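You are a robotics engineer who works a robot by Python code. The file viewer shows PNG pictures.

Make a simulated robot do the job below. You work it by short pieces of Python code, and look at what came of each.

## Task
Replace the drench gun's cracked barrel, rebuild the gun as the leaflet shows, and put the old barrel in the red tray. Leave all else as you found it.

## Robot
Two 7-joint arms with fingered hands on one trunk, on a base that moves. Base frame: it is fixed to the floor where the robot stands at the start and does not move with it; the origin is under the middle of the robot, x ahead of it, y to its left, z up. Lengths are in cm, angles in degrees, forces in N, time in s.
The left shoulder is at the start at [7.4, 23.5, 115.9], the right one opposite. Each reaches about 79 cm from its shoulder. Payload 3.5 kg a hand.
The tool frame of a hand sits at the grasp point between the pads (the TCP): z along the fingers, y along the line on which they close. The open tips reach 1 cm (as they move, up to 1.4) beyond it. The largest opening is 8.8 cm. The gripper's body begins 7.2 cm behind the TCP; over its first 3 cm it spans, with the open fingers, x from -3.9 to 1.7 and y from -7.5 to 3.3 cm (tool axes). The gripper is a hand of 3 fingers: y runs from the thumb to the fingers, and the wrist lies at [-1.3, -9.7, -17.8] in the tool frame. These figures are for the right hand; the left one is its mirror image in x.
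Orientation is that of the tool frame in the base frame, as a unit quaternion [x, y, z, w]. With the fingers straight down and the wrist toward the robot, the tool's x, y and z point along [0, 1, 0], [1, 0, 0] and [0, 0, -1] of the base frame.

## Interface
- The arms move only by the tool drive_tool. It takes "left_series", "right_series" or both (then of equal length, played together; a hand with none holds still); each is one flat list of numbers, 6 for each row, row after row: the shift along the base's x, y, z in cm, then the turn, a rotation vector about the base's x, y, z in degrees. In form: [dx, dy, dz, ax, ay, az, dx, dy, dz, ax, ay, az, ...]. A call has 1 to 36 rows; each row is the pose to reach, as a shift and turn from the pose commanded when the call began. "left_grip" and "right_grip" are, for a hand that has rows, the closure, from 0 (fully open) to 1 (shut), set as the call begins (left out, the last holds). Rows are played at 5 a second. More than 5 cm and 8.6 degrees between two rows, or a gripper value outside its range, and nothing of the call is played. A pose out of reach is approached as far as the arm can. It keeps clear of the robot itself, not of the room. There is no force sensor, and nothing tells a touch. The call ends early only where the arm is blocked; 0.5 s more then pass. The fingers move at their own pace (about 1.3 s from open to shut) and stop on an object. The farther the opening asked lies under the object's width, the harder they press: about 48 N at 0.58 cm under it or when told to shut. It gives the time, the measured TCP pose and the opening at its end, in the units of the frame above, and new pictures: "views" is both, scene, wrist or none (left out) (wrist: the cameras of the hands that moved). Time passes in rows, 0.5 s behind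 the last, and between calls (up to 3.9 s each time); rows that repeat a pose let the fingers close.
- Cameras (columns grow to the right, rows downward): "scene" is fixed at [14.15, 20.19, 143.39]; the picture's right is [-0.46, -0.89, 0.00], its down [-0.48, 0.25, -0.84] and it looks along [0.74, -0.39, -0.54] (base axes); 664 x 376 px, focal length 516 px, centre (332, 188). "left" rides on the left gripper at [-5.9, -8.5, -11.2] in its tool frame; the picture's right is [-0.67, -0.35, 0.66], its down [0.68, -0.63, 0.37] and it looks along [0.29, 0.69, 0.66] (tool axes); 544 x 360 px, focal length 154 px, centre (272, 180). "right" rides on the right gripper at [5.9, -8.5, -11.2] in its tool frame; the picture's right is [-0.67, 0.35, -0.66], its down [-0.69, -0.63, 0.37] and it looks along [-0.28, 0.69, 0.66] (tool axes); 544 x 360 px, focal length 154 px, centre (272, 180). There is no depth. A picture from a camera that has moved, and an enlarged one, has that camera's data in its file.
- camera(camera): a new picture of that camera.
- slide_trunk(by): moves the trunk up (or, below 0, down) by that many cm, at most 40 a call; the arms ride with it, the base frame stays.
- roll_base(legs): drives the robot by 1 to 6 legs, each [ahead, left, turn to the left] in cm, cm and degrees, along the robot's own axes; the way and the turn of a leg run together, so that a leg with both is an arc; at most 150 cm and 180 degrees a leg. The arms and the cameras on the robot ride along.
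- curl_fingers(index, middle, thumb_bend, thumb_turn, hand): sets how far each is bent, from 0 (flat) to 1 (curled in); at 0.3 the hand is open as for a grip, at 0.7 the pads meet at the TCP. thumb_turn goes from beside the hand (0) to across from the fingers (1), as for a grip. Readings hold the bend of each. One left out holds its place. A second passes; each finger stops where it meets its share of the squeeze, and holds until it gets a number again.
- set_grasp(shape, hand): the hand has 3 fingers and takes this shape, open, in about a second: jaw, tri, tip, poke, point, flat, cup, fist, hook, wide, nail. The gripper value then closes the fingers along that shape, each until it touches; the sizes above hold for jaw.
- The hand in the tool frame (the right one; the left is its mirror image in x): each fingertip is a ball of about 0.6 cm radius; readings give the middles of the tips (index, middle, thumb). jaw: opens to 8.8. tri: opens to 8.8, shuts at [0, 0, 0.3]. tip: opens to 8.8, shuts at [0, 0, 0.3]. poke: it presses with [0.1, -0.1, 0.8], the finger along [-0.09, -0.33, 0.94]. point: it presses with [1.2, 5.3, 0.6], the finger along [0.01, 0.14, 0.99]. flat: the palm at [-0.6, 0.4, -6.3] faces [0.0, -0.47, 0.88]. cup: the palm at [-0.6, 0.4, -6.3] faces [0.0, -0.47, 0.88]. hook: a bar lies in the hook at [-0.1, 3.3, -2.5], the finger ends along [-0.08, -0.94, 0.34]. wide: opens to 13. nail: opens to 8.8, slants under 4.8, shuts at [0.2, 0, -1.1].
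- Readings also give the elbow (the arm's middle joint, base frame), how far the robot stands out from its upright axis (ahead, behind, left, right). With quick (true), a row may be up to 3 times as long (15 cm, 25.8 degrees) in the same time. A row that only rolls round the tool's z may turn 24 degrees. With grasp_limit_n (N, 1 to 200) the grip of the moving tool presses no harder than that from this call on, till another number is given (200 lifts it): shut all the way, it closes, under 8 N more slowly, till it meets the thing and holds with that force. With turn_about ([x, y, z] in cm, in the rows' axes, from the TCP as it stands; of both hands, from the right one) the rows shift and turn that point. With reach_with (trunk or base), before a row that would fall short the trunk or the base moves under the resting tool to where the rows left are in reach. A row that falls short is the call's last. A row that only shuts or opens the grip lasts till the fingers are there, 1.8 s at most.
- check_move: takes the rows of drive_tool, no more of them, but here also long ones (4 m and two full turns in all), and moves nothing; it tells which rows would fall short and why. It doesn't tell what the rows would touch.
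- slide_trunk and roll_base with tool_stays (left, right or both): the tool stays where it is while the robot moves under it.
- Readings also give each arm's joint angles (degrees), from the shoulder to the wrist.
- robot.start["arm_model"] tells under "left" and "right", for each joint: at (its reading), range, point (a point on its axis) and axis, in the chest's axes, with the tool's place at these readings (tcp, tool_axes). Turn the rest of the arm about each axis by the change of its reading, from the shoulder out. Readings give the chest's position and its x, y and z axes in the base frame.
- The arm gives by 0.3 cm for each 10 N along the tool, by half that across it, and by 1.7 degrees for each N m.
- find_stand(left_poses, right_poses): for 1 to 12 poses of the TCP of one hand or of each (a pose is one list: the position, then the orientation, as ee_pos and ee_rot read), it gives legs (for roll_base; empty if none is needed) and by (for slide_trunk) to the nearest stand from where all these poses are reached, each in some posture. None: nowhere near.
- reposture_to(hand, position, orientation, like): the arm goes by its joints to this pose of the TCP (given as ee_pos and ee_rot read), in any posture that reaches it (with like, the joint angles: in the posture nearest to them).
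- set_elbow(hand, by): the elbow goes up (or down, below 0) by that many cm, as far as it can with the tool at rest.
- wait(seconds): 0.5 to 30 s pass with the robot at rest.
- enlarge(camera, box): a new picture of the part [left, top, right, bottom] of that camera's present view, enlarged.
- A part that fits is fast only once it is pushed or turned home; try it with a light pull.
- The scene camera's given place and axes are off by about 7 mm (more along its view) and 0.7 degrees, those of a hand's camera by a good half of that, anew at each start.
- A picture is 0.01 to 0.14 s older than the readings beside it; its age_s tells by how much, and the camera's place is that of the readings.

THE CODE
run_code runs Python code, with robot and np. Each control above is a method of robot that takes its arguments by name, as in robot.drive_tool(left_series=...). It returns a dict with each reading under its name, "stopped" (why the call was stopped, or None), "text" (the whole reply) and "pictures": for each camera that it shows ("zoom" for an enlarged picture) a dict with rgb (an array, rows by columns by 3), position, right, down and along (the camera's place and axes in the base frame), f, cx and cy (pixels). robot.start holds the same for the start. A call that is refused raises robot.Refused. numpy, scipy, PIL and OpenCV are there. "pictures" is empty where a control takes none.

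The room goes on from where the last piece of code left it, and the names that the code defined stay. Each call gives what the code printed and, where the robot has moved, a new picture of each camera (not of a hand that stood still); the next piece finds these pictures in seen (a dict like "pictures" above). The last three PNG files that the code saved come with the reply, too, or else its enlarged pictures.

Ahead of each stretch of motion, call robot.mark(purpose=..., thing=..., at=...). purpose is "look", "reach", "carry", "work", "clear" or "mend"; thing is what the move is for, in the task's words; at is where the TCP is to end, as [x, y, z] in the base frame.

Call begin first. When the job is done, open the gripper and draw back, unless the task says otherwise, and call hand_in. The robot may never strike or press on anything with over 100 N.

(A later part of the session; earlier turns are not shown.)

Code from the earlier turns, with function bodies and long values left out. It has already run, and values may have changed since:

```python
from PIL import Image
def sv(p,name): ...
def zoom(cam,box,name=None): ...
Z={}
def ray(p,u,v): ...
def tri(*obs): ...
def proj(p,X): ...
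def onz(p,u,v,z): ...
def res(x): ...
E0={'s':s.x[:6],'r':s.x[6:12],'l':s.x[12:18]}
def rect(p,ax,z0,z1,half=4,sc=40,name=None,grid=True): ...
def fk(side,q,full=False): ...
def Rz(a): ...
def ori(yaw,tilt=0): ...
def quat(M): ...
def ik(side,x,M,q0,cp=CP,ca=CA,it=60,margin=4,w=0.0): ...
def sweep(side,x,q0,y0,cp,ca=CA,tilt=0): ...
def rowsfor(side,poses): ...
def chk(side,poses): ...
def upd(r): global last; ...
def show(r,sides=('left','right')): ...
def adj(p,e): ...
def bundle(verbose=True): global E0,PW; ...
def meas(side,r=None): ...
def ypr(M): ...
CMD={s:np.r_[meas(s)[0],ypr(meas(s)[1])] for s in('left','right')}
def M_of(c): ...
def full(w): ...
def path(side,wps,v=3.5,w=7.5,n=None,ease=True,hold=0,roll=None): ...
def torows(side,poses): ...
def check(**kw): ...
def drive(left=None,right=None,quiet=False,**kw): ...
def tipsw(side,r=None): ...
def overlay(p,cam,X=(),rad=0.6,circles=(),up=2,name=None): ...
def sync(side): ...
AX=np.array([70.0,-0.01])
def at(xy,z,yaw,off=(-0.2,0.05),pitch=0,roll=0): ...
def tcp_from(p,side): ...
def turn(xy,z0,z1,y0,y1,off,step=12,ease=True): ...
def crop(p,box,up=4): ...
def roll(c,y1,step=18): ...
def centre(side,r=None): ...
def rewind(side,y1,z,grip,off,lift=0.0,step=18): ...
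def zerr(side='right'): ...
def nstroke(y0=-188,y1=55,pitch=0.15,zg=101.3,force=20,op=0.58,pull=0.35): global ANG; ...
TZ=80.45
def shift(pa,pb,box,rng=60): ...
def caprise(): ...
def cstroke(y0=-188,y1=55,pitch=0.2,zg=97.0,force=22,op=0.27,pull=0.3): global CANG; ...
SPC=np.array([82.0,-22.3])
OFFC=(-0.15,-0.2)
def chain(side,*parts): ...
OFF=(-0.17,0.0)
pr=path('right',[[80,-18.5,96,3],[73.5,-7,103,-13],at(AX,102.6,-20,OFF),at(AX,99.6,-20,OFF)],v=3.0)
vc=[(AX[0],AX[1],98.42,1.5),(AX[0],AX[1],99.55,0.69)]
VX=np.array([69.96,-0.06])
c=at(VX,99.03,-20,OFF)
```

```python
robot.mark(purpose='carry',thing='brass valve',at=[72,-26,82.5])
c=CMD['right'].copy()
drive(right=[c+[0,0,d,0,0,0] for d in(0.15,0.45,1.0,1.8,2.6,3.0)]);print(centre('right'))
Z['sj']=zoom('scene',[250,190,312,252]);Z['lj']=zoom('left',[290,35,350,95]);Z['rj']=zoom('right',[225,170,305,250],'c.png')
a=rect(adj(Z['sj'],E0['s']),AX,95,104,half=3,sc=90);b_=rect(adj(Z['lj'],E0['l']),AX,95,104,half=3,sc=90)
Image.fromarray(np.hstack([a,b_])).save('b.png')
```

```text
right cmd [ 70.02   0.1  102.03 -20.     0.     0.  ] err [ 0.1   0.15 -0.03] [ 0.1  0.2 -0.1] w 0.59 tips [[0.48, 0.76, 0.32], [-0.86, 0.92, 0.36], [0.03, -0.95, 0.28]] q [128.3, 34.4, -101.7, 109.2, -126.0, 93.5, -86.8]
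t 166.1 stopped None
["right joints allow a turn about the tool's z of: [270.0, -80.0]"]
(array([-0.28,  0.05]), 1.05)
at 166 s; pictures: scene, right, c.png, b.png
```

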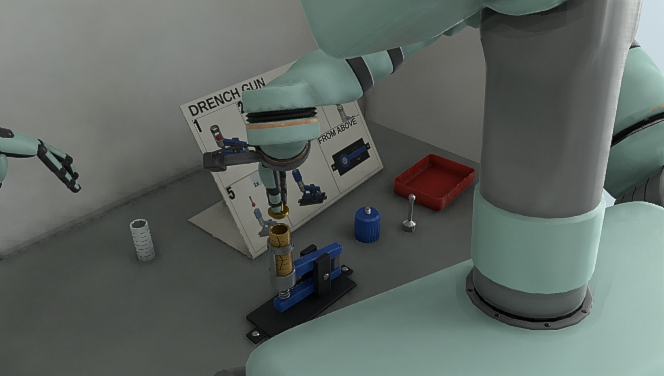

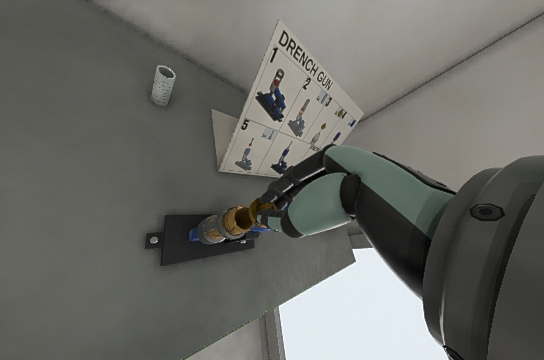

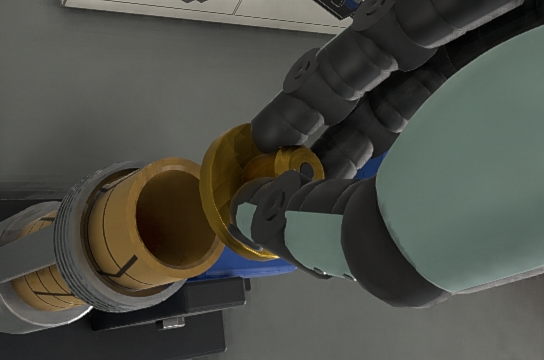

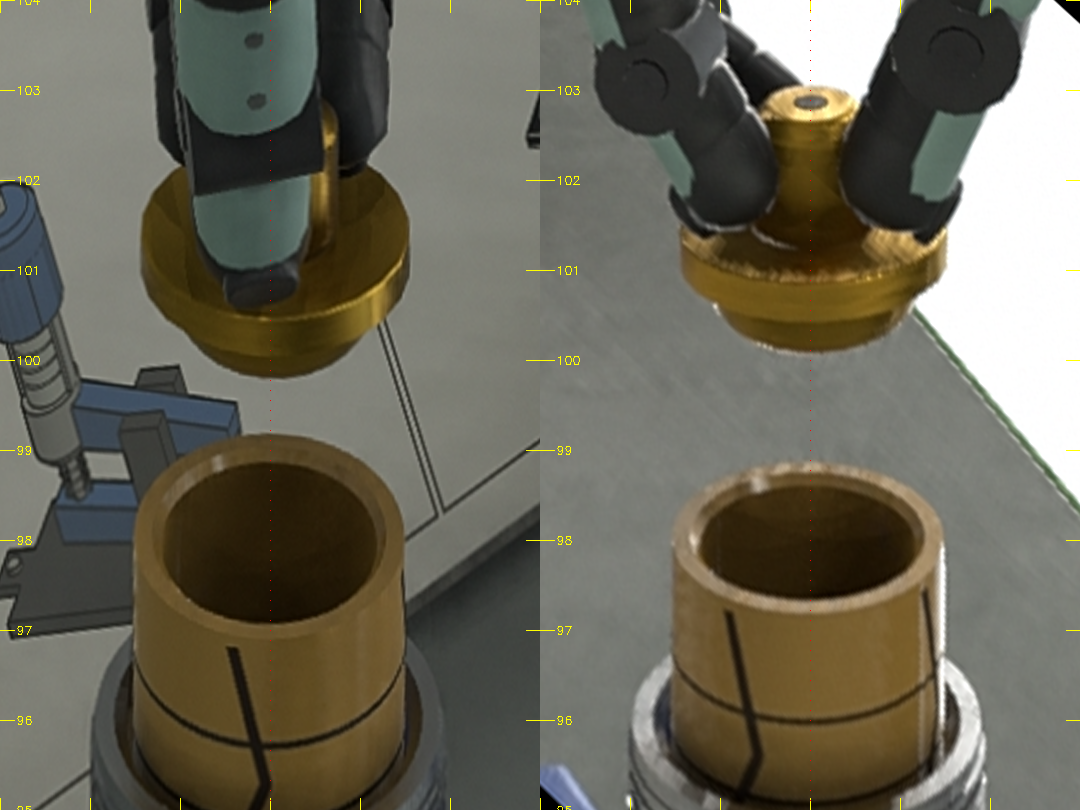

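```python
SPV=np.array([72.0,-26.0])
pr=path('right',[[70.5,-8,101.8,-15],[71.7,-22,92.5,-4],at(SPV,85.5,0,OFF),at(SPV,82.4,0,OFF)],v=3.0)
pr+=[at(SPV,82.08,0,OFF),at(SPV,81.87,0,OFF)]
if check(right=pr):
    drive(right=pr);print(centre('right'),zerr())
Z['sk']=zoom('scene',[375,225,450,285],'a.png');Z['rk']=zoom('right',[225,170,305,250],'b.png')
```

```text
['right hand would fall short: row 15, 16 (row 15: joint 5 at its end (1 is at the shoulder); short by 0.4 cm and 0.0 degrees; another posture of the arm reaches the last pose; with reach_with the robot looks for a place from which the rows are in reach)']
at 166 s; pictures: scene, a.png, b.png
```

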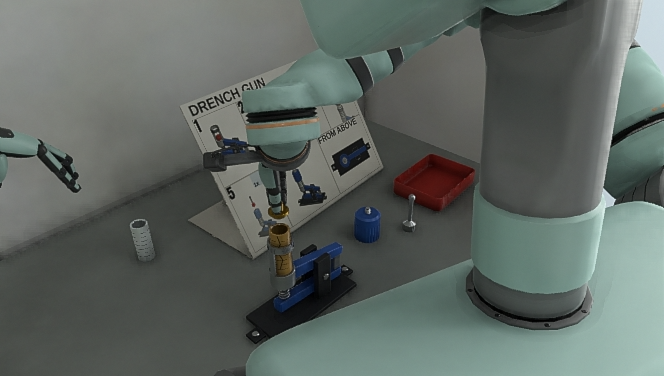

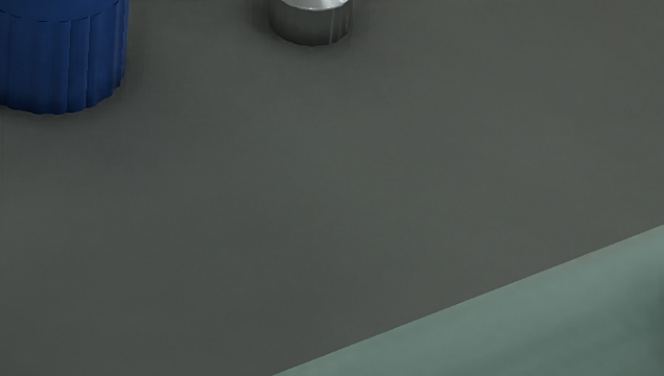

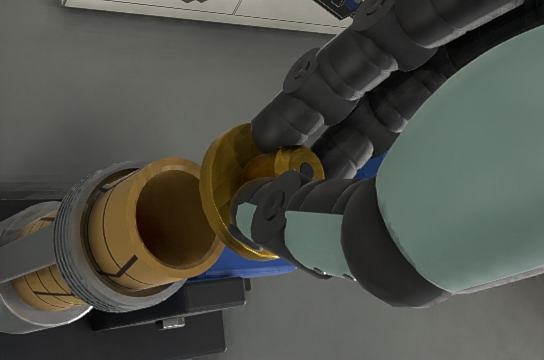

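```python
def vpath(sp,yaw,zend=81.87):
    sp=np.array(sp,float)
    mid=AX+(sp-AX)*0.3;mid2=AX+(sp-AX)*0.85
    p=path('right',[[*mid,101.8,-20+(yaw+20)*0.3],[*mid2,92.5,-20+(yaw+20)*0.85],at(sp,85.5,yaw,OFF),at(sp,82.4,yaw,OFF)],v=3.0)
    return p+[at(sp,82.08,yaw,OFF),at(sp,zend,yaw,OFF)]
for sp in[(72,-26),(74,-25),(73,-21)]:
    for yaw in(-30,-15,10):
        print(sp,yaw,end=' ');check(right=vpath(sp,yaw,80.8))
```

```text
(72, -26) -30 ['every row is in reach']
(72, -26) -15 ['right hand would fall short: row 14, 15, 16 (row 14: joint 5 at its end (1 is at the shoulder); short by 0.5 cm and 0.0 degrees; another posture of the arm reaches the last pose; with reach_with the robot looks for a place from which the rows are in reach)']
(72, -26) 10 ['every row is in reach']
(74, -25) -30 ['every row is in reach']
(74, -25) -15 ['every row is in reach']
(74, -25) 10 ['every row is in reach']
(73, -21) -30 ['every row is in reach']
(73, -21) -15 ['every row is in reach']
(73, -21) 10 ['every row is in reach']
at 166 s; pictures: scene
```

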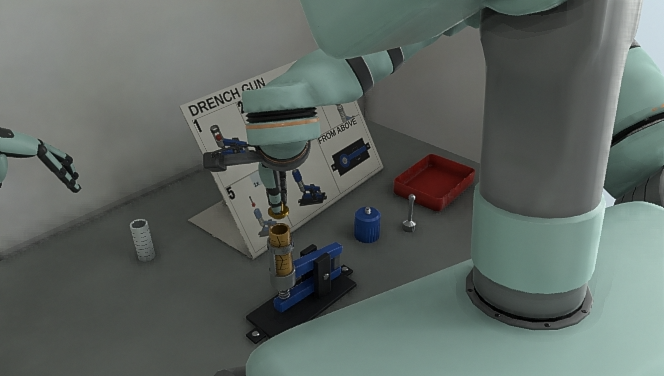

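```python
SPV=np.array([72.5,-25.5])
pr=vpath(SPV,10)
if check(right=pr):
    robot.mark(purpose='carry',thing='brass valve',at=[72.5,-25.5,82])
    drive(right=pr);print(centre('right'),zerr())
Z['sk']=zoom('scene',[375,225,450,285],'a.png');Z['rk']=zoom('right',[225,170,305,250],'b.png')
```

```text
['every row is in reach']
right cmd [ 72.47 -25.33  81.87  10.     0.     0.  ] err [-0.04  0.03  0.06] [-0.1  0.2 -0.3] w 0.59 tips [[0.48, 0.76, 0.32], [-0.86, 0.92, 0.36], [0.03, -1.01, 0.22]] q [90.4, 73.3, -113.9, 116.9, -163.7, 44.7, -99.0]
t 169.6 stopped None
["right joints allow a turn about the tool's z of: [0.0, -150.0]"]
(array([-0.29,  0.01]), 1.07) 0.15
at 170 s; pictures: scene, right, a.png, b.png
```

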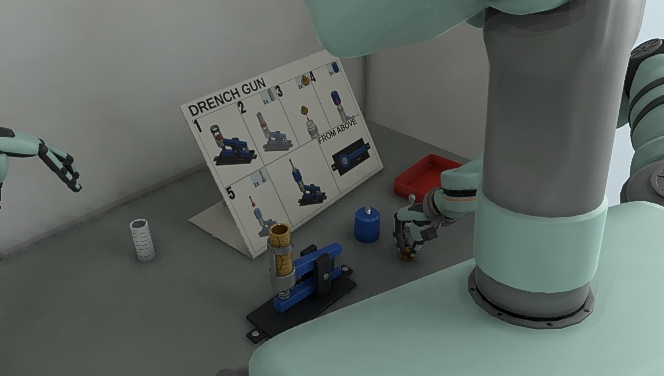

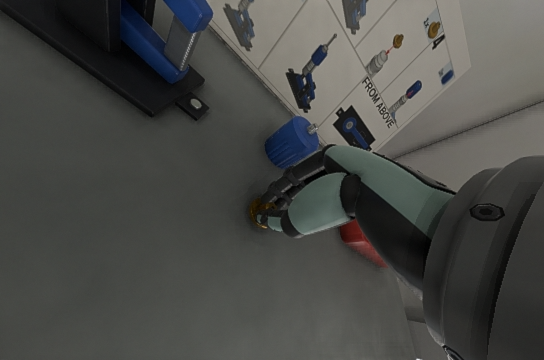

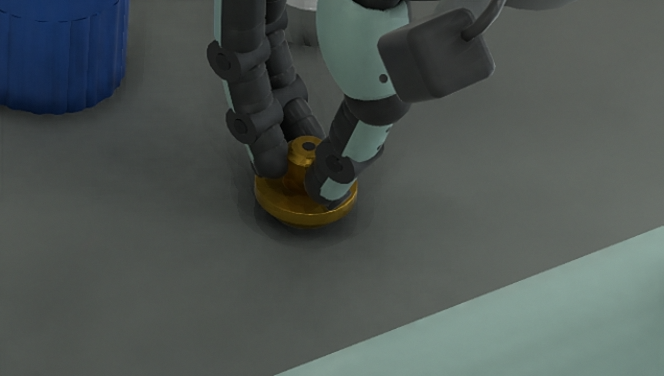

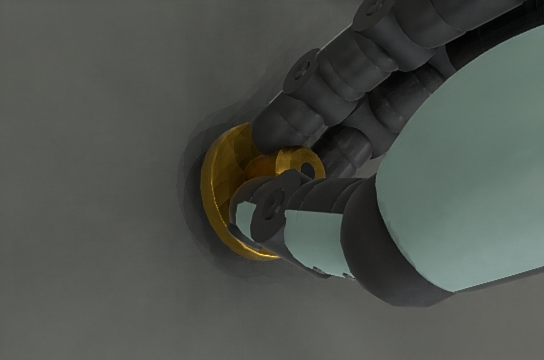

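```python
def onvert(p,u,v,xy):
    o,d=ray(p,u,v);t=((np.array(xy)-o[:2])@d[:2])/(d[:2]@d[:2]);return o+d*t
print('valve top',onvert(adj(Z['sk'],E0['s']),309,146,(72.48,-25.6)),'expected on table',TZ+2.38)
print('cap spigot',onvert(adj(Z['sg'],E0['s']),303,159,(82.0,-22.3)),'expected',TZ+5.57+1.15)
print('ball',onvert(adj(Z['sX3'],E0['s']),342,120,(79.95,-30.9)),'expected',TZ+7.4)
print(tri((adj(Z['sX3'],E0['s']),342,120),(adj(Z['rX3'],E0['r']),229,169)))
```

```text
valve top [ 72.5  -25.57  82.91] expected on table 82.83
cap spigot [ 81.95 -22.38  87.05] expected 87.17000000000002
ball [ 79.94 -30.91  88.03] expected 87.85000000000001
(array([ 79.83, -30.75,  88.14]), [0.06, 0.06])
at 170 s; pictures: none, as the robot has not moved
```

```python
c=CMD['right'].copy();OFFB=(-0.12,0.0)
pr=chain('right',[c,c+[0,0,0.3,0,0,0],c+[0,0,1.5,0,0,0]],lambda:path('right',[c+[0,0,5,0,0,0],[72,-21,94,3],[70.5,-8,101.5,-13],at(AX,101,-20,OFFB),at(AX,97.05,-20,OFFB)],v=3.0))
if check(right=pr):
    robot.mark(purpose='reach',thing='cracked barrel',at=[70,0,97])
    drive(right=pr,right_grip=0.5)
Z['sl']=zoom('scene',[375,225,450,285],'a.png');Z['ll']=zoom('left',[295,45,365,115],'b.png');Z['rl']=zoom('right',[210,160,310,260],'c.png')
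```

```text
['every row is in reach']
right cmd [ 70.04   0.1   97.05 -20.     0.     0.  ] err [-0.22  0.08  0.  ] [0.  0.2 0. ] w 4.48 tips [[0.54, 2.89, 0.29], [-0.9, 2.8, 0.32], [0.01, -2.87, 0.27]] q [122.8, 31.4, -103.2, 109.8, -132.3, 93.2, -81.8]
t 174.7 stopped None
["right joints allow a turn about the tool's z of: [290.0, -80.0]"]
at 175 s; pictures: scene, right, a.png, b.png, c.png
```

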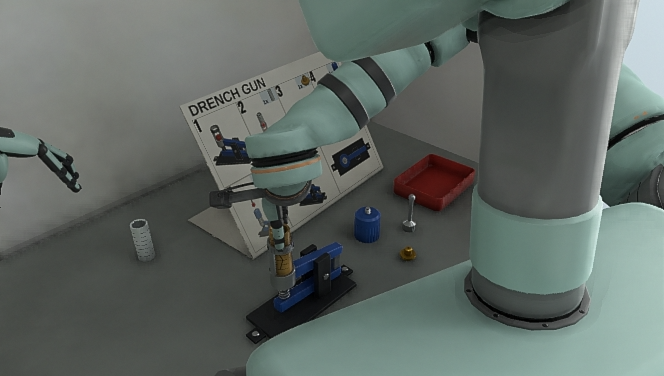

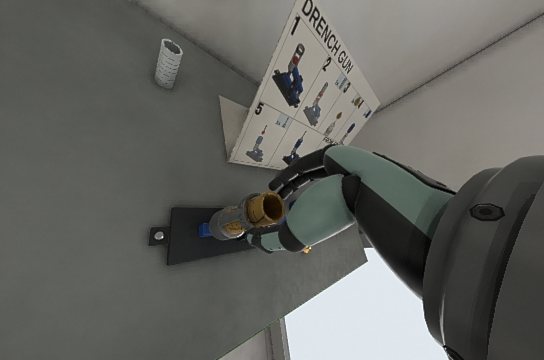

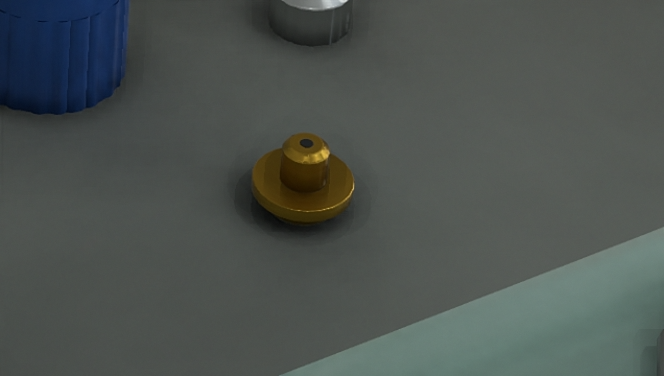

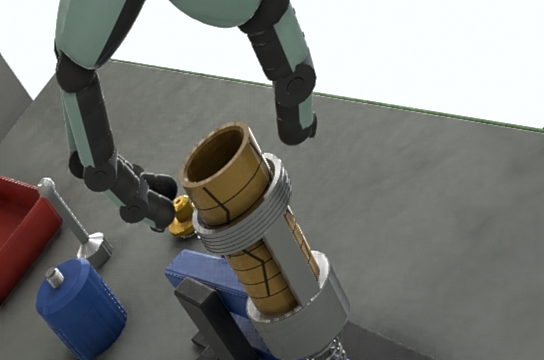

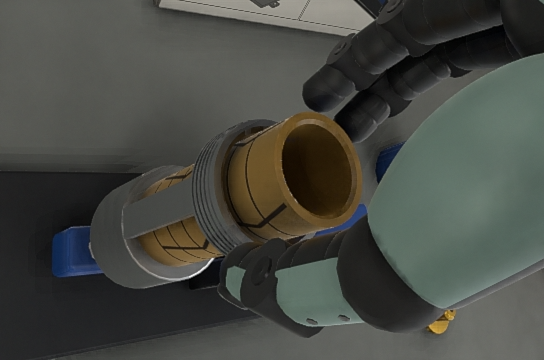

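```python
Z['sm0']=zoom('scene',[245,205,320,300])
drive(right=[CMD['right']],right_grip=1.0,grasp_limit_n=18);print(centre('right'))
robot.mark(purpose='work',thing='cracked barrel',at=[70,0,104.5])
c=CMD['right'].copy()
drive(right=[c+[0,0,d,0,0,0] for d in(0.1,0.3,0.55,0.8)]);print(centre('right'),zerr())
Z['sm']=zoom('scene',[245,205,320,300]);Z['lm']=zoom('left',[295,45,365,115],'b.png')
Image.fromarray(np.hstack([crop(Z[k],[230,0,430,376],2) for k in('sm0','sm')])).save('a.png')
```

```text
right cmd [ 70.04   0.1   97.05 -20.     0.     0.  ] err [-0.2   0.05  0.01] [0.  0.2 0. ] w 2.21 tips [[0.49, 1.79, 0.37], [-1.04, 1.78, 0.29], [-0.02, -1.67, 0.29]] q [122.8, 31.4, -103.2, 109.8, -132.4, 93.2, -81.8]
t 176.4 stopped None
["right joints allow a turn about the tool's z of: [290.0, -80.0]"]
(array([-0.26,  0.13]), 1.82)
right cmd [ 70.04   0.1   97.85 -20.     0.     0.  ] err [-0.15  0.03  0.05] [0.1 0.2 0. ] w 2.18 tips [[0.49, 1.68, 0.27], [-0.83, 1.81, 0.29], [0.04, -1.77, 0.29]] q [123.5, 32.0, -102.8, 109.7, -131.5, 93.4, -82.8]
t 177.5 stopped None
["right joints allow a turn about the tool's z of: [290.0, -80.0]"]
(array([-0.34,  0.03]), 1.84) 0.1
at 178 s; pictures: scene, right, b.png, a.png
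```

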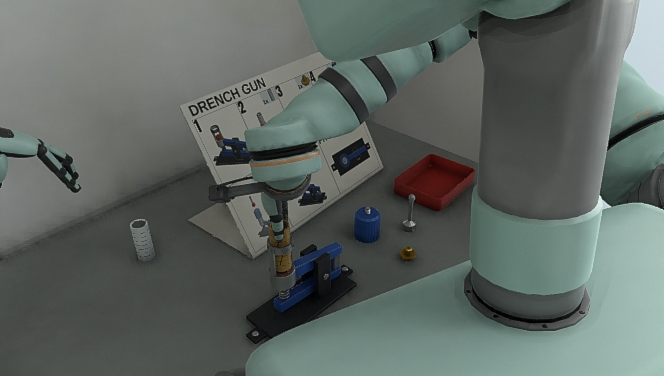

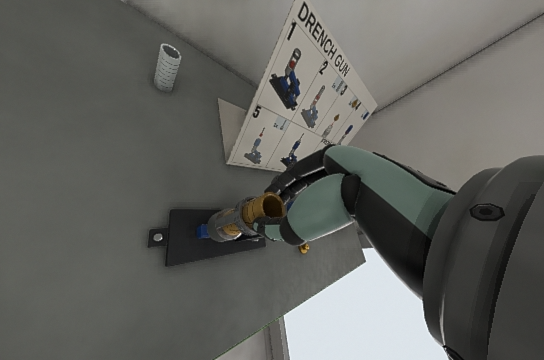

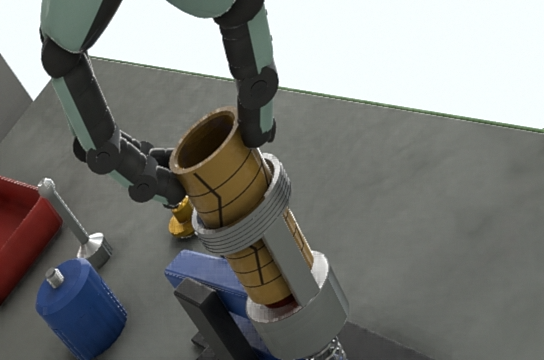

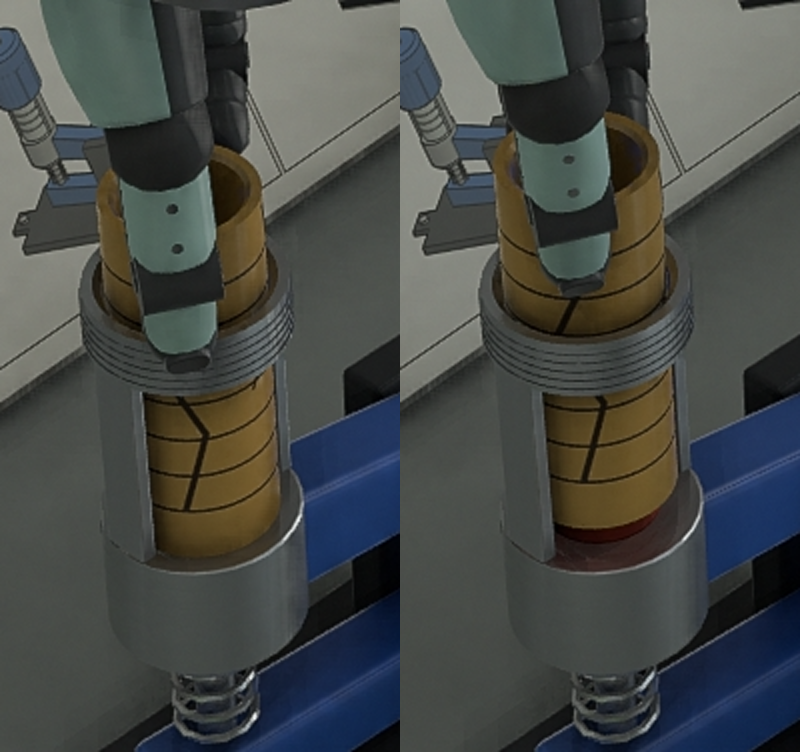

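```python
SPT=np.array([88.6,-43.8])
c=CMD['right'].copy()
lift=[c+[0,0,d,0,0,0] for d in(0.7,1.8,3.2,4.7,6.2)]
def tpath(yaw):
    return chain('right',lift,lambda:path('right',[c+[0.3,-0.8,7.7,0,0,0],[73.5,-10,105.5,-22],[84,-34,101,yaw+2],at(SPT,95,yaw,OFFB),at(SPT,88.0,yaw,OFFB)],v=3.2))
for yaw in(-20,-35,-50):
    print(yaw,end=' ');check(right=tpath(yaw)+[at(SPT,87,yaw,OFFB)])
NB=PW['nb'][:2];OFFL=(0.12,0.0)
for yaw in(5,-15,-35):
    print(yaw,end=' ');check(left=path('left',[[90,21,99,yaw-15],at(NB,93,yaw,OFFL),at(NB,87,yaw,OFFL),at(NB,95,yaw,OFFL),[78,12,105,yaw],at(AX,105,20,OFFL),at(AX,97,20,OFFL)],v=5,w=8))
```

```text
-20 ['every row is in reach']
-35 ['every row is in reach']
-50 ['every row is in reach']
5 ['left hand would fall short: row 19, 20, 21, 22, 23 (row 19: the arm would meet the other arm; short by 0.9 cm and 1.0 degrees; the last pose is in reach with the trunk moved by 10.0 cm; with reach_with the robot looks for a place from which the rows are in reach)']
-15 ['left hand would fall short: row 16, 17, 18, 19, 20, 21, 22 (row 16: the arm would meet the other arm; short by 1.2 cm and 1.0 degrees; the last pose is in reach with the trunk moved by 10.0 cm; with reach_with the robot looks for a place from which the rows are in reach)']
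-35 ['left hand would fall short: row 15, 16, 17, 18, 19, 20, 21, 22 (row 15: the arm would meet the other arm; short by 1.9 cm and 7.0 degrees; the last pose is in reach with the trunk moved by 10.0 cm; with reach_with the robot looks for a place from which the rows are in reach)']
at 178 s; pictures: scene
```

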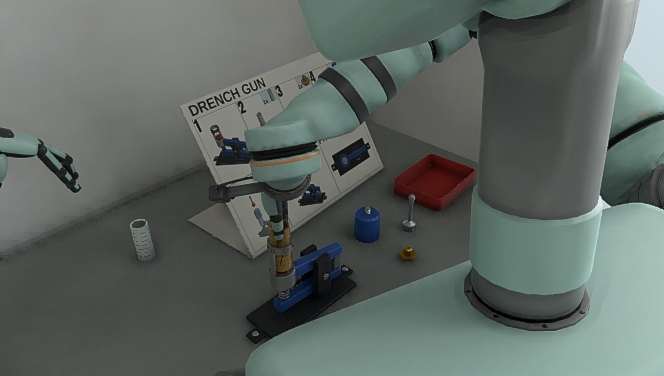

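```python
pr=tpath(-30)
pl=[CMD['left'].copy()]*5+path('left',[[90,21,98,-28],at(NB,93.5,-10,OFFL),at(NB,90.5,-10,OFFL)],n=len(pr)-5)
print(len(pr),len(pl))
if check(right=pr,left=pl):
    robot.mark(purpose='carry',thing='cracked barrel',at=[88.6,-43.8,87.4])
    drive(right=pr,left=pl,left_grip=0.45);print(centre('right'))
Z['sn']=zoom('scene',[380,125,490,220],'a.png');Z['rn']=zoom('right',[150,140,330,290],'b.png')
Z['so']=zoom('scene',[95,175,195,272]);Z['lo']=zoom('left',[230,165,370,275])
overlay(Z['so'],'s',list(tipsw('left')),circles=[(NB[0],NB[1],88.05,1.5)],name='c.png');
```

```text
25 25
['every row is in reach']
left cmd [ 95.42  17.06  90.5  -10.     0.     0.  ] err [ 0.11 -0.12 -0.13] [ 0.1 -0.2 -0.7] w 4.75 tips [[-0.51, 2.98, 0.37], [0.9, 3.05, 0.34], [0.01, -3.09, 0.27]] q [74.9, 33.1, -45.5, 53.0, 71.2, -70.4, 39.7]
right cmd [ 88.66 -43.7   88.   -30.     0.     0.  ] err [0.02 0.14 0.01] [-0.2  0.   0.1] w 2.14 tips [[0.49, 1.68, 0.27], [-0.91, 1.72, 0.28], [-0.01, -1.68, 0.27]] q [92.5, 66.6, -108.5, 69.5, -120.2, 47.7, -122.0]
t 183.6 stopped None
["left joints allow a turn about the tool's z of: [30.0, -60.0]", "right joints allow a turn about the tool's z of: [60.0, -20.0]"]
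(array([-0.26,  0.07]), 1.77)
at 184 s; pictures: scene, right, left, a.png, b.png, c.png
```

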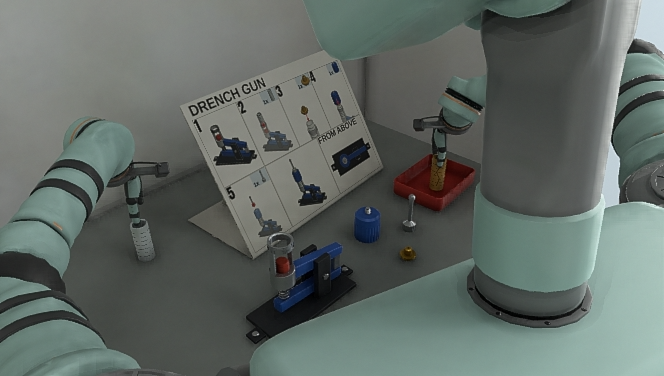

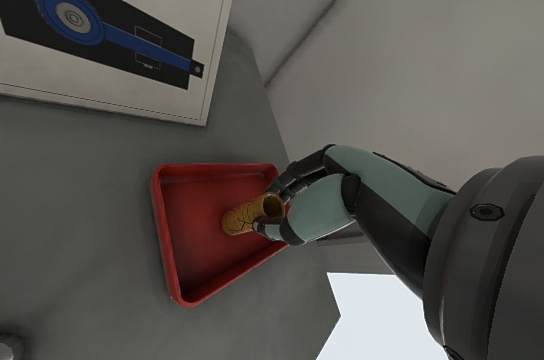

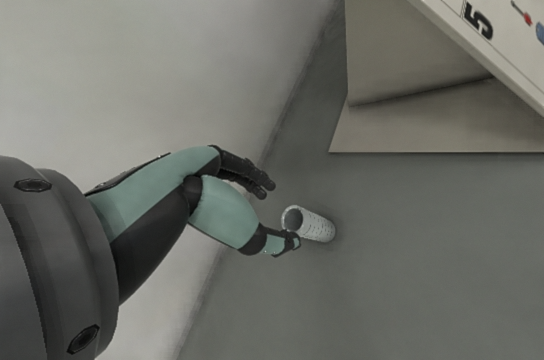

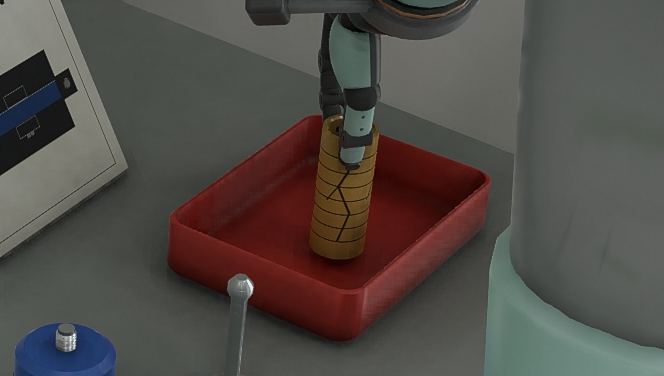

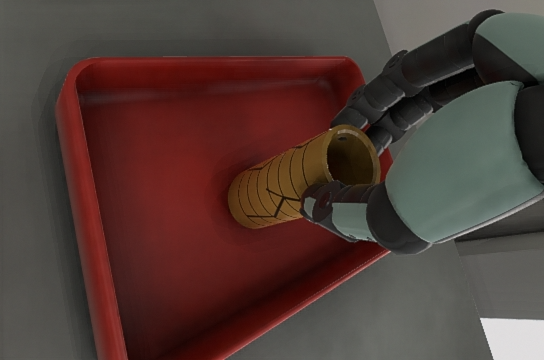

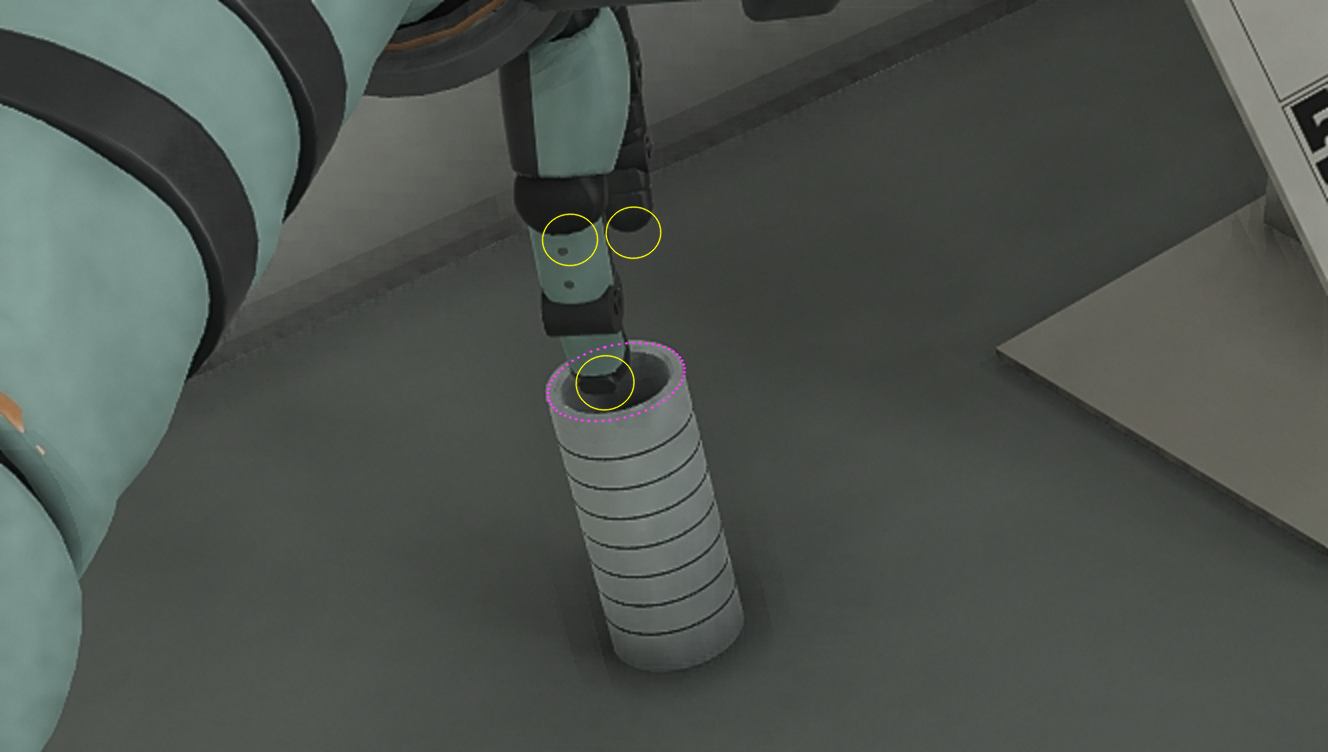

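```python
overlay(Z['lo'],'l',list(tipsw('left')),circles=[(NB[0],NB[1],88.05,1.5),(NB[0],NB[1],80.45,1.5)],name='a.png')
Z['sp']=zoom('scene',[250,225,315,305])
rect(adj(Z['sp'],E0['s']),AX,86,99,half=3,sc=70,name='b.png');
x,M=tcp_from(Z['lo'],'left');print(x,ypr(M),meas('left')[0],ypr(meas('left')[1]))
```

```text
[95.57 16.87 90.49] [-10.9    0.01   0.15] [95.53 16.94 90.37] [-10.71  -0.15   0.18]
at 184 s; pictures: a.png, b.png
```

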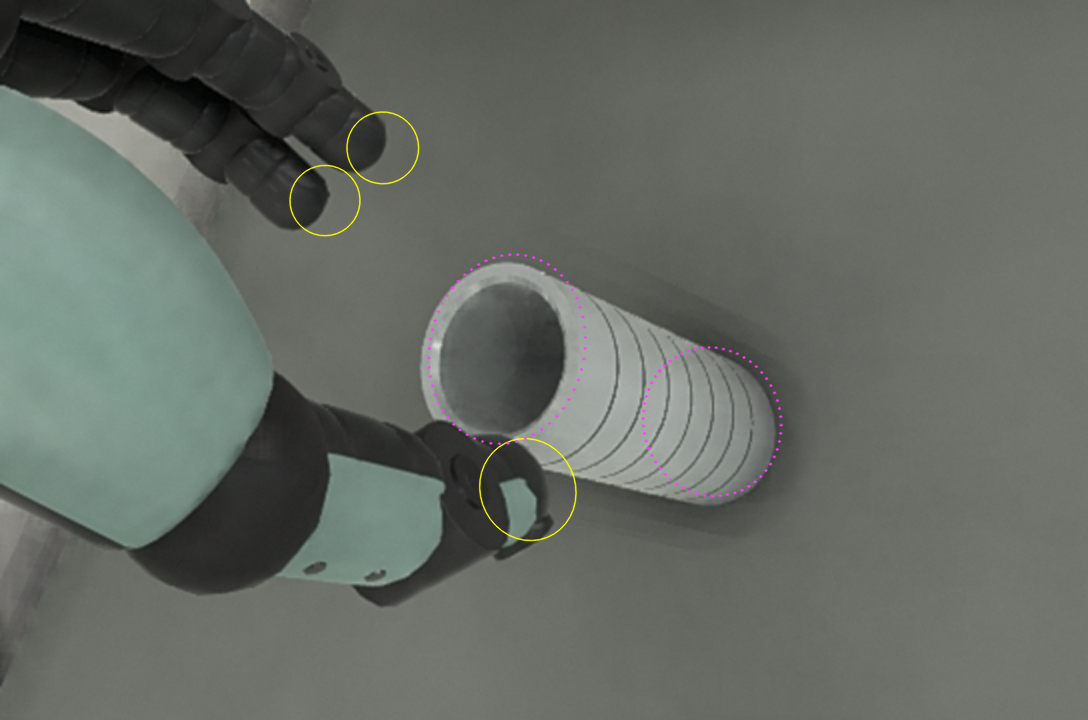

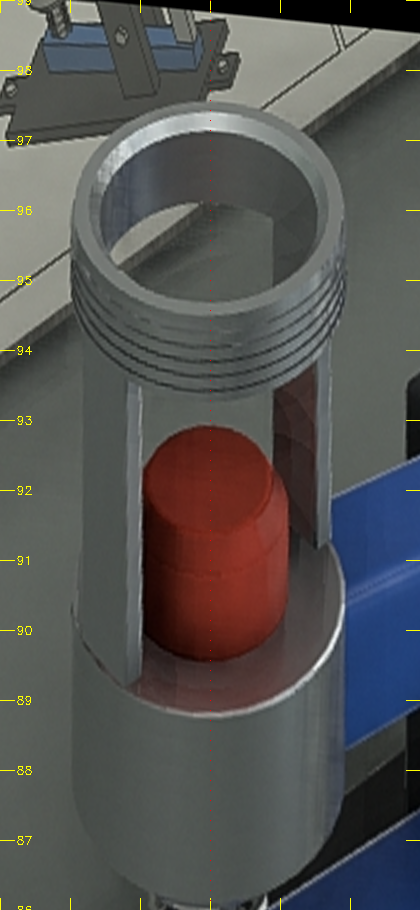

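```python
nb2=onz(adj(Z['lo'],E0['l']),249.8,178.3,88.05);print(nb2)
CMD['left']=CMD['left']+np.array([0.12,-0.14,-0.08,-0.7,0,0.1])
NB=(nb2[:2]*0.6+PW['nb'][:2]*0.4);print(NB)
pl=path('left',[at(NB,87.1,-10,OFFL)],v=1.3)
pr=[at(SPT,z,-30,OFFB) for z in(87.7,87.45,87.25,87.15)]
drive(right=pr,left=pl);print(zerr())
Z['sn2']=zoom('scene',[380,125,490,220],'a.png');Z['lq']=zoom('left',[230,165,370,275],'b.png');Z['sq']=zoom('scene',[105,195,185,272],'c.png')
print(shift(Z['sn'],Z['sn2'],(315,190,370,255)))
```

```text
[95.34 17.33 88.05]
[95.38 17.27]
left cmd [ 95.36  17.15  87.1  -10.     0.     0.  ] err [-0.06  0.16 -0.01] [0.1 0.1 0.3] w 4.75 tips [[-0.51, 2.98, 0.37], [0.9, 3.05, 0.34], [0.01, -3.09, 0.27]] q [72.5, 31.7, -46.3, 50.9, 68.3, -66.3, 39.0]
right cmd [ 88.66 -43.7   87.15 -30.     0.     0.  ] err [-0.12  0.11  0.19] [-0.2 -0.1  0.1] w 2.12 tips [[0.49, 1.68, 0.27], [-0.91, 1.72, 0.28], [-0.01, -1.68, 0.27]] q [91.5, 66.0, -108.4, 68.7, -120.4, 46.9, -121.4]
t 185.3 stopped None
["left joints allow a turn about the tool's z of: [30.0, -50.0]", "right joints allow a turn about the tool's z of: [60.0, -20.0]"]
0.22
(-1.99, 9.94, 0.96)
at 185 s; pictures: scene, right, left, a.png, b.png, c.png
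```

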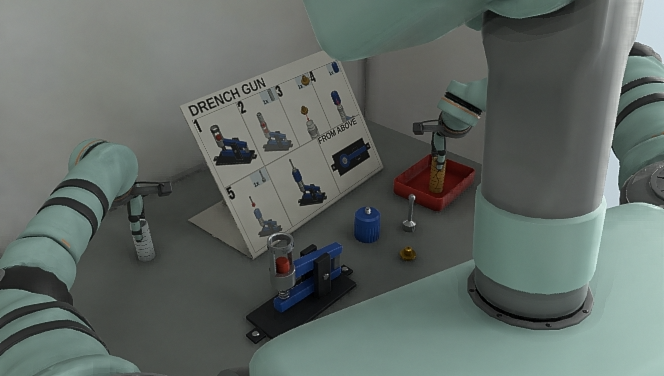

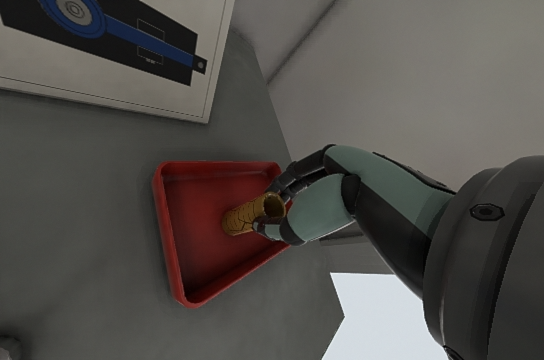

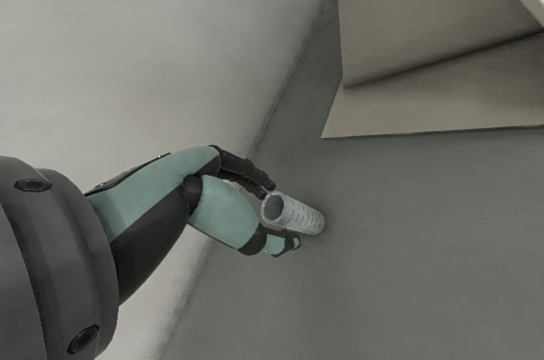

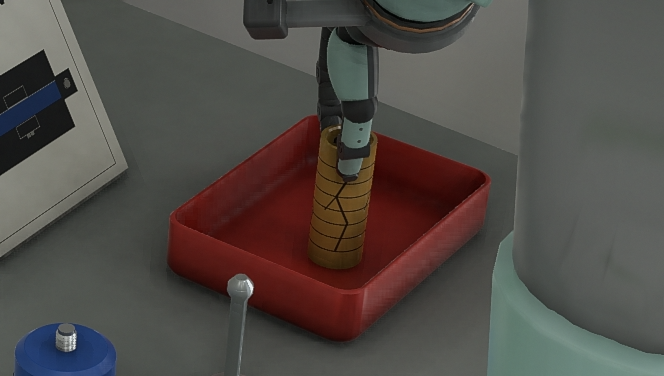

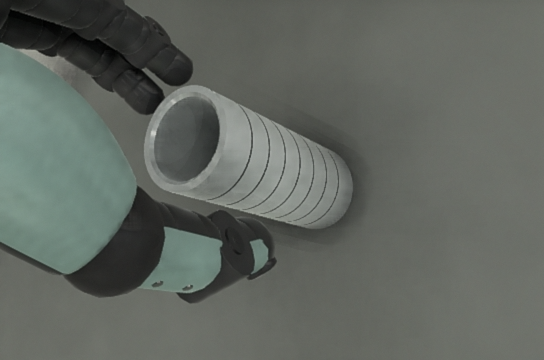

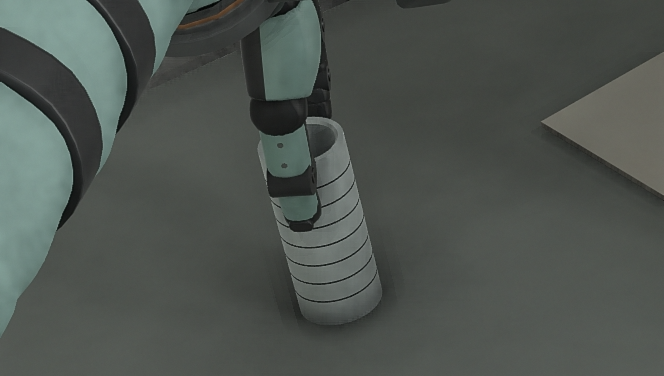

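```python
def intool(p,side,u,v,zt):
    x,M=tcp_from(p,side);q=adj(p,E0[side[0]]);o,d=ray(q,u,v);o=M.T@(o-x);d=M.T@d
    return o+d*(zt-o[2])/d[2]
print('left',intool(Z['lq'],'left',186,139,-0.95),'right ref',intool(Z['rl'],'right',316,171,-0.95))
print(onz(adj(Z['lq'],E0['l']),186,139,88.05),tcp_from(Z['lq'],'left')[0])
overlay(Z['sq'],'s',list(tipsw('left')),circles=[(NB[0],NB[1],88.05,1.5)],name='a.png');overlay(Z['lq'],'l',list(tipsw('left')),circles=[(NB[0],NB[1],88.05,1.5),(NB[0],NB[1],80.45,1.5)],name='b.png');
```

```text
left [ 0.02 -0.09 -0.95] right ref [-0.06 -0.14 -0.95]
[95.37 17.33 88.05] [95.42 17.28 87.13]
at 185 s; pictures: a.png, b.png
```

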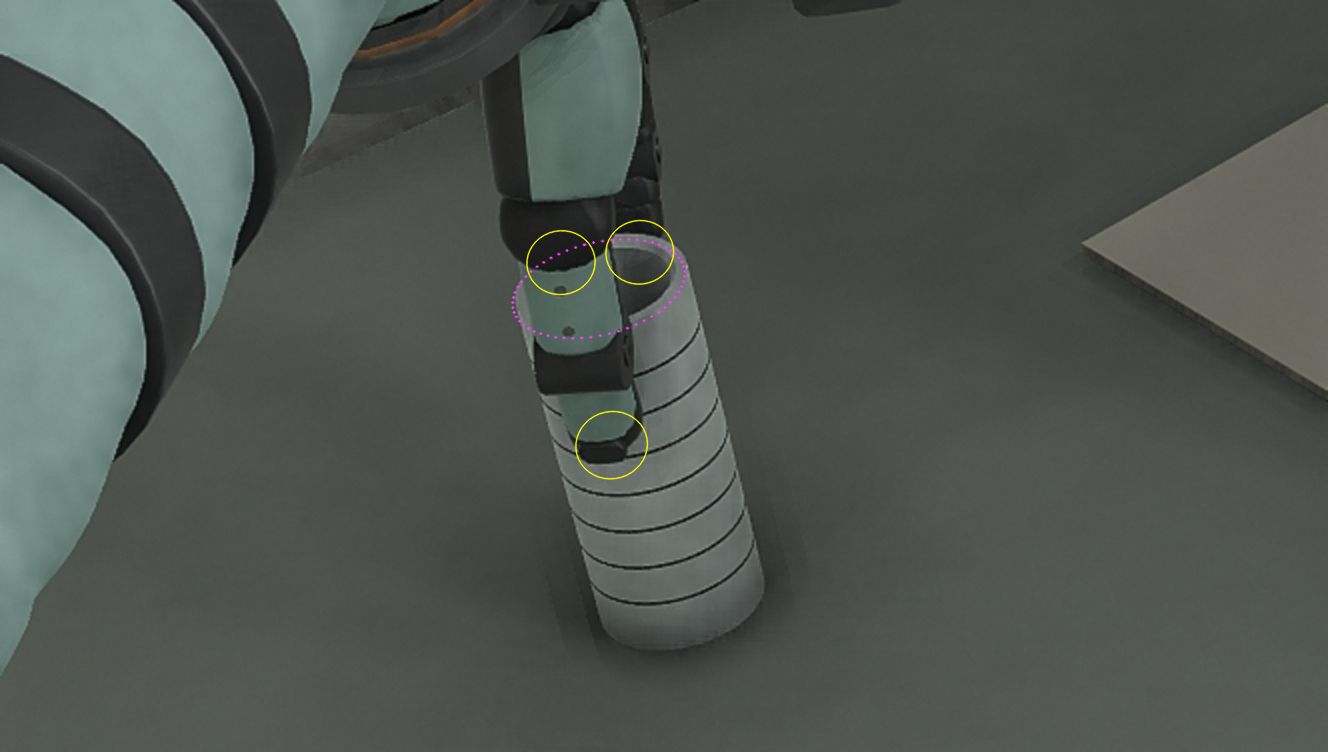

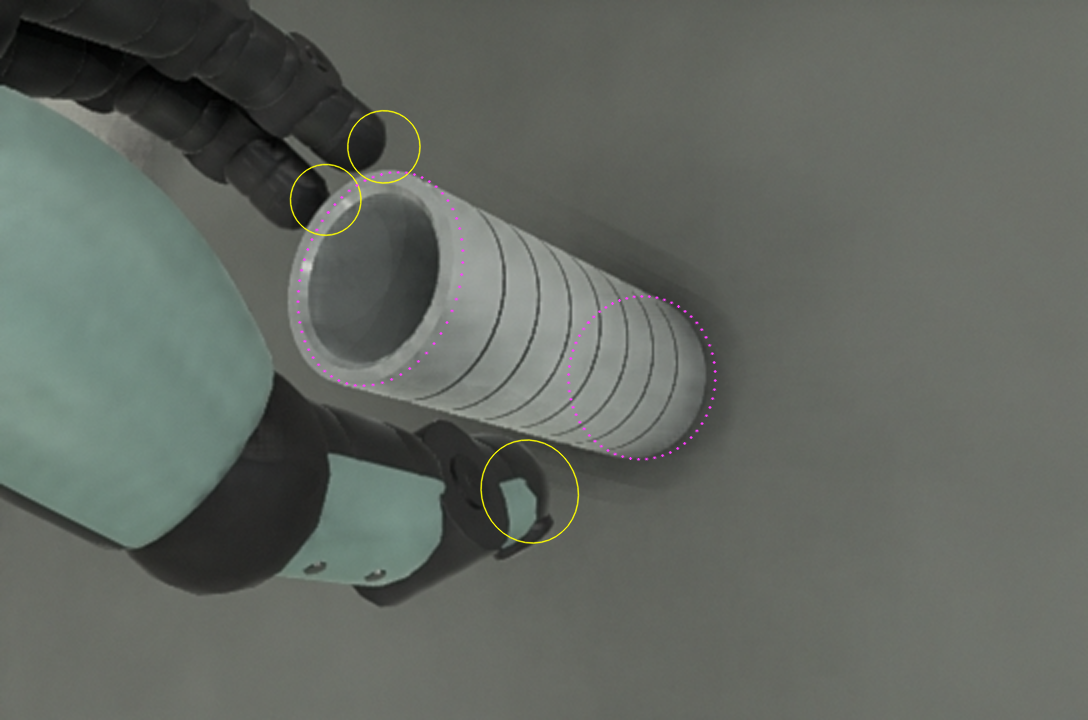

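```python
cl=CMD['left']+np.array([-0.04,-0.17,0,0,0,0]);c=CMD['right'].copy()
pr=[c+[0,0,d,0,0,0] for d in(0.05,0.15,0.6,2,4,6,7.3)]
robot.mark(purpose='reach',thing='new barrel',at=cl[:3].round(1).tolist())
drive(left=[cl]*len(pr),right=pr,left_grip=1.0,right_grip=0.52,grasp_limit_n=15);print(centre('left'))
Z['sn3']=zoom('scene',[380,125,490,220],'a.png');Z['lr']=zoom('left',[230,165,370,275],'b.png');Z['sr']=zoom('scene',[105,195,185,272],'c.png')
print(shift(Z['sq'],Z['sr'],(280,240,390,330)))
```

```text
left cmd [ 95.32  16.98  87.1  -10.     0.     0.  ] err [-0.05  0.04 -0.03] [0.2 0.1 0.3] w 1.97 tips [[-0.33, 1.6, 0.42], [0.98, 1.54, 0.26], [-0.03, -1.9, 0.26]] q [72.4, 31.7, -46.3, 51.5, 68.1, -66.7, 39.7]
right cmd [ 88.66 -43.7   94.45 -30.     0.     0.  ] err [-0.02  0.03  0.07] [-0.2  0.   0.1] w 4.2 tips [[0.48, 2.67, 0.27], [-1.0, 2.71, 0.27], [0.02, -2.78, 0.31]] q [99.5, 70.5, -108.2, 72.2, -117.0, 54.3, -129.7]
t 187.2 stopped None
["left joints allow a turn about the tool's z of: [30.0, -50.0]", "right joints allow a turn about the tool's z of: [70.0, -20.0]"]
(array([ 0.25, -0.11]), 1.81)
(-6.14, 3.28, 0.9)
at 187 s; pictures: scene, right, left, a.png, b.png, c.png
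```

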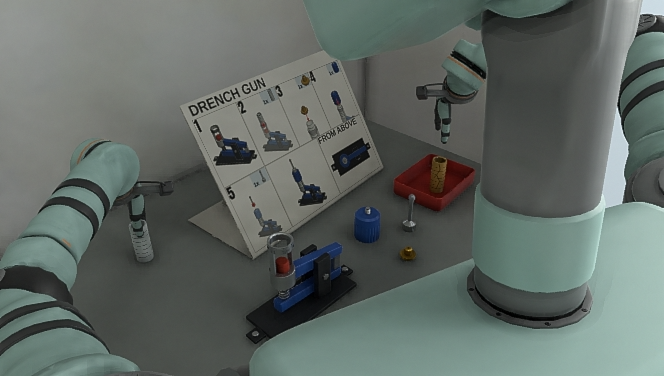

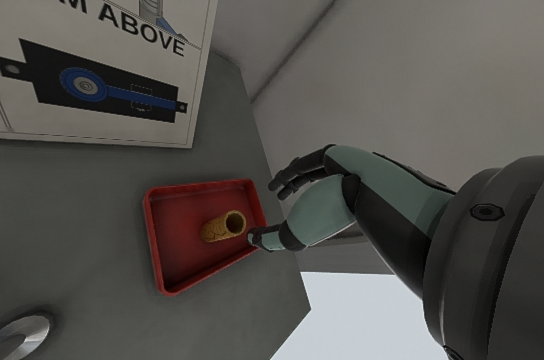

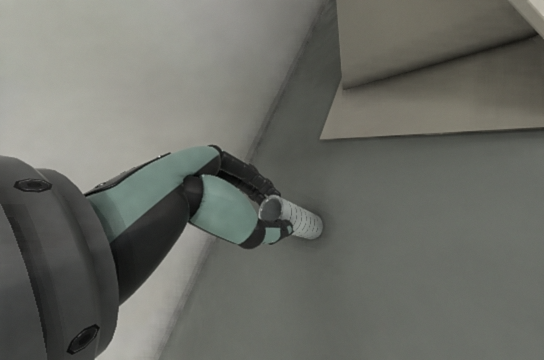

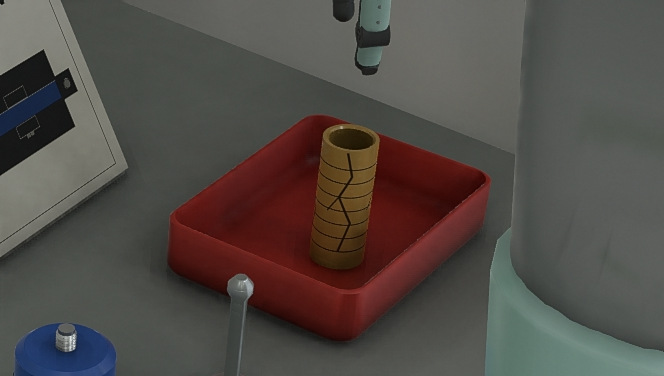

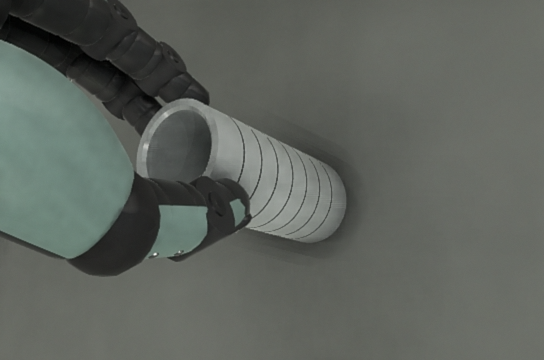

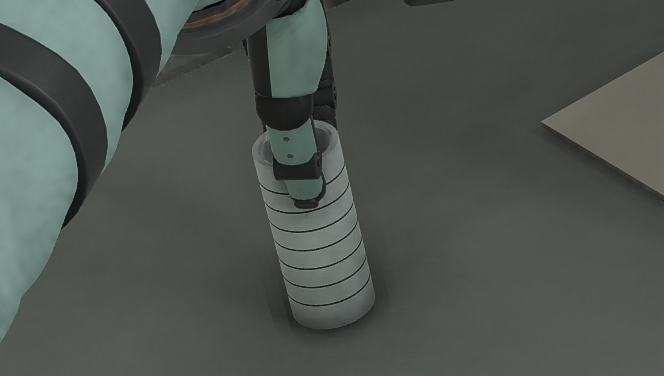

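```python
OFFL=(0.22,-0.13);OFFV=(-0.17,0.0)
c=CMD['left'].copy()
pl=chain('left',[c+[0,0,0.5,0,0,0]],lambda:path('left',[c+[-0.2,0,5,0,0,0],[87,14,101.5,0],[74.5,3.3,105.3,15],at(AX,105,20,OFFL),at(AX,103.6,20,OFFL)],v=2.8))
SPV=np.array([72.5,-25.5])
pr=path('right',[[82,-36,95,-30],at(SPV,90,-30,OFFV),at(SPV,84.0,-30,OFFV)],n=len(pl))
print(len(pl),len(pr))
ok=check(left=pl+[at(AX,97,20,OFFL)],right=pr+[at(SPV,81.8,-30,OFFV)])
if ok:
    robot.mark(purpose='carry',thing='new barrel',at=[70,0,97])
    drive(left=pl,right=pr,right_grip=0.68);print(centre('left'))
Z['ss']=zoom('scene',[240,190,325,275]);Z['ls']=zoom('left',[240,170,370,270],'b.png');Z['rs']=zoom('right',[215,170,315,260],'c.png')
a=rect(adj(Z['ss'],E0['s']),AX,92,106,half=3.5,sc=65);b_=rect(adj(Z['ls'],E0['l']),AX,92,106,half=3.5,sc=65)
Image.fromarray(np.hstack([a,b_])).save('a.png')
```

```text
17 17
['every row is in reach']
left cmd [ 70.2   -0.17 103.6   20.     0.     0.  ] err [0.13 0.28 0.01] [-0.   0.2  0.1] w 1.97 tips [[-0.42, 1.46, 0.38], [0.92, 1.67, 0.3], [0.09, -1.75, 0.16]] q [107.5, 35.1, -75.2, 108.7, 115.3, -128.8, 159.7]
right cmd [ 72.58 -25.35  84.   -30.     0.     0.  ] err [-0.07 -0.03  0.09] [-0.1  0.1  0. ] w 2.66 tips [[0.54, 1.95, 0.42], [-0.83, 2.07, 0.34], [-0.06, -2.07, 0.21]] q [99.8, 63.7, -117.0, 119.4, -159.3, 79.7, -76.7]
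t 191.1 stopped None
["left joints allow a turn about the tool's z of: [160.0, -50.0]", "right joints allow a turn about the tool's z of: [310.0, -190.0]"]
(array([ 0.5 , -0.04]), 1.76)
at 191 s; pictures: scene, right, left, b.png, c.png, a.png
```

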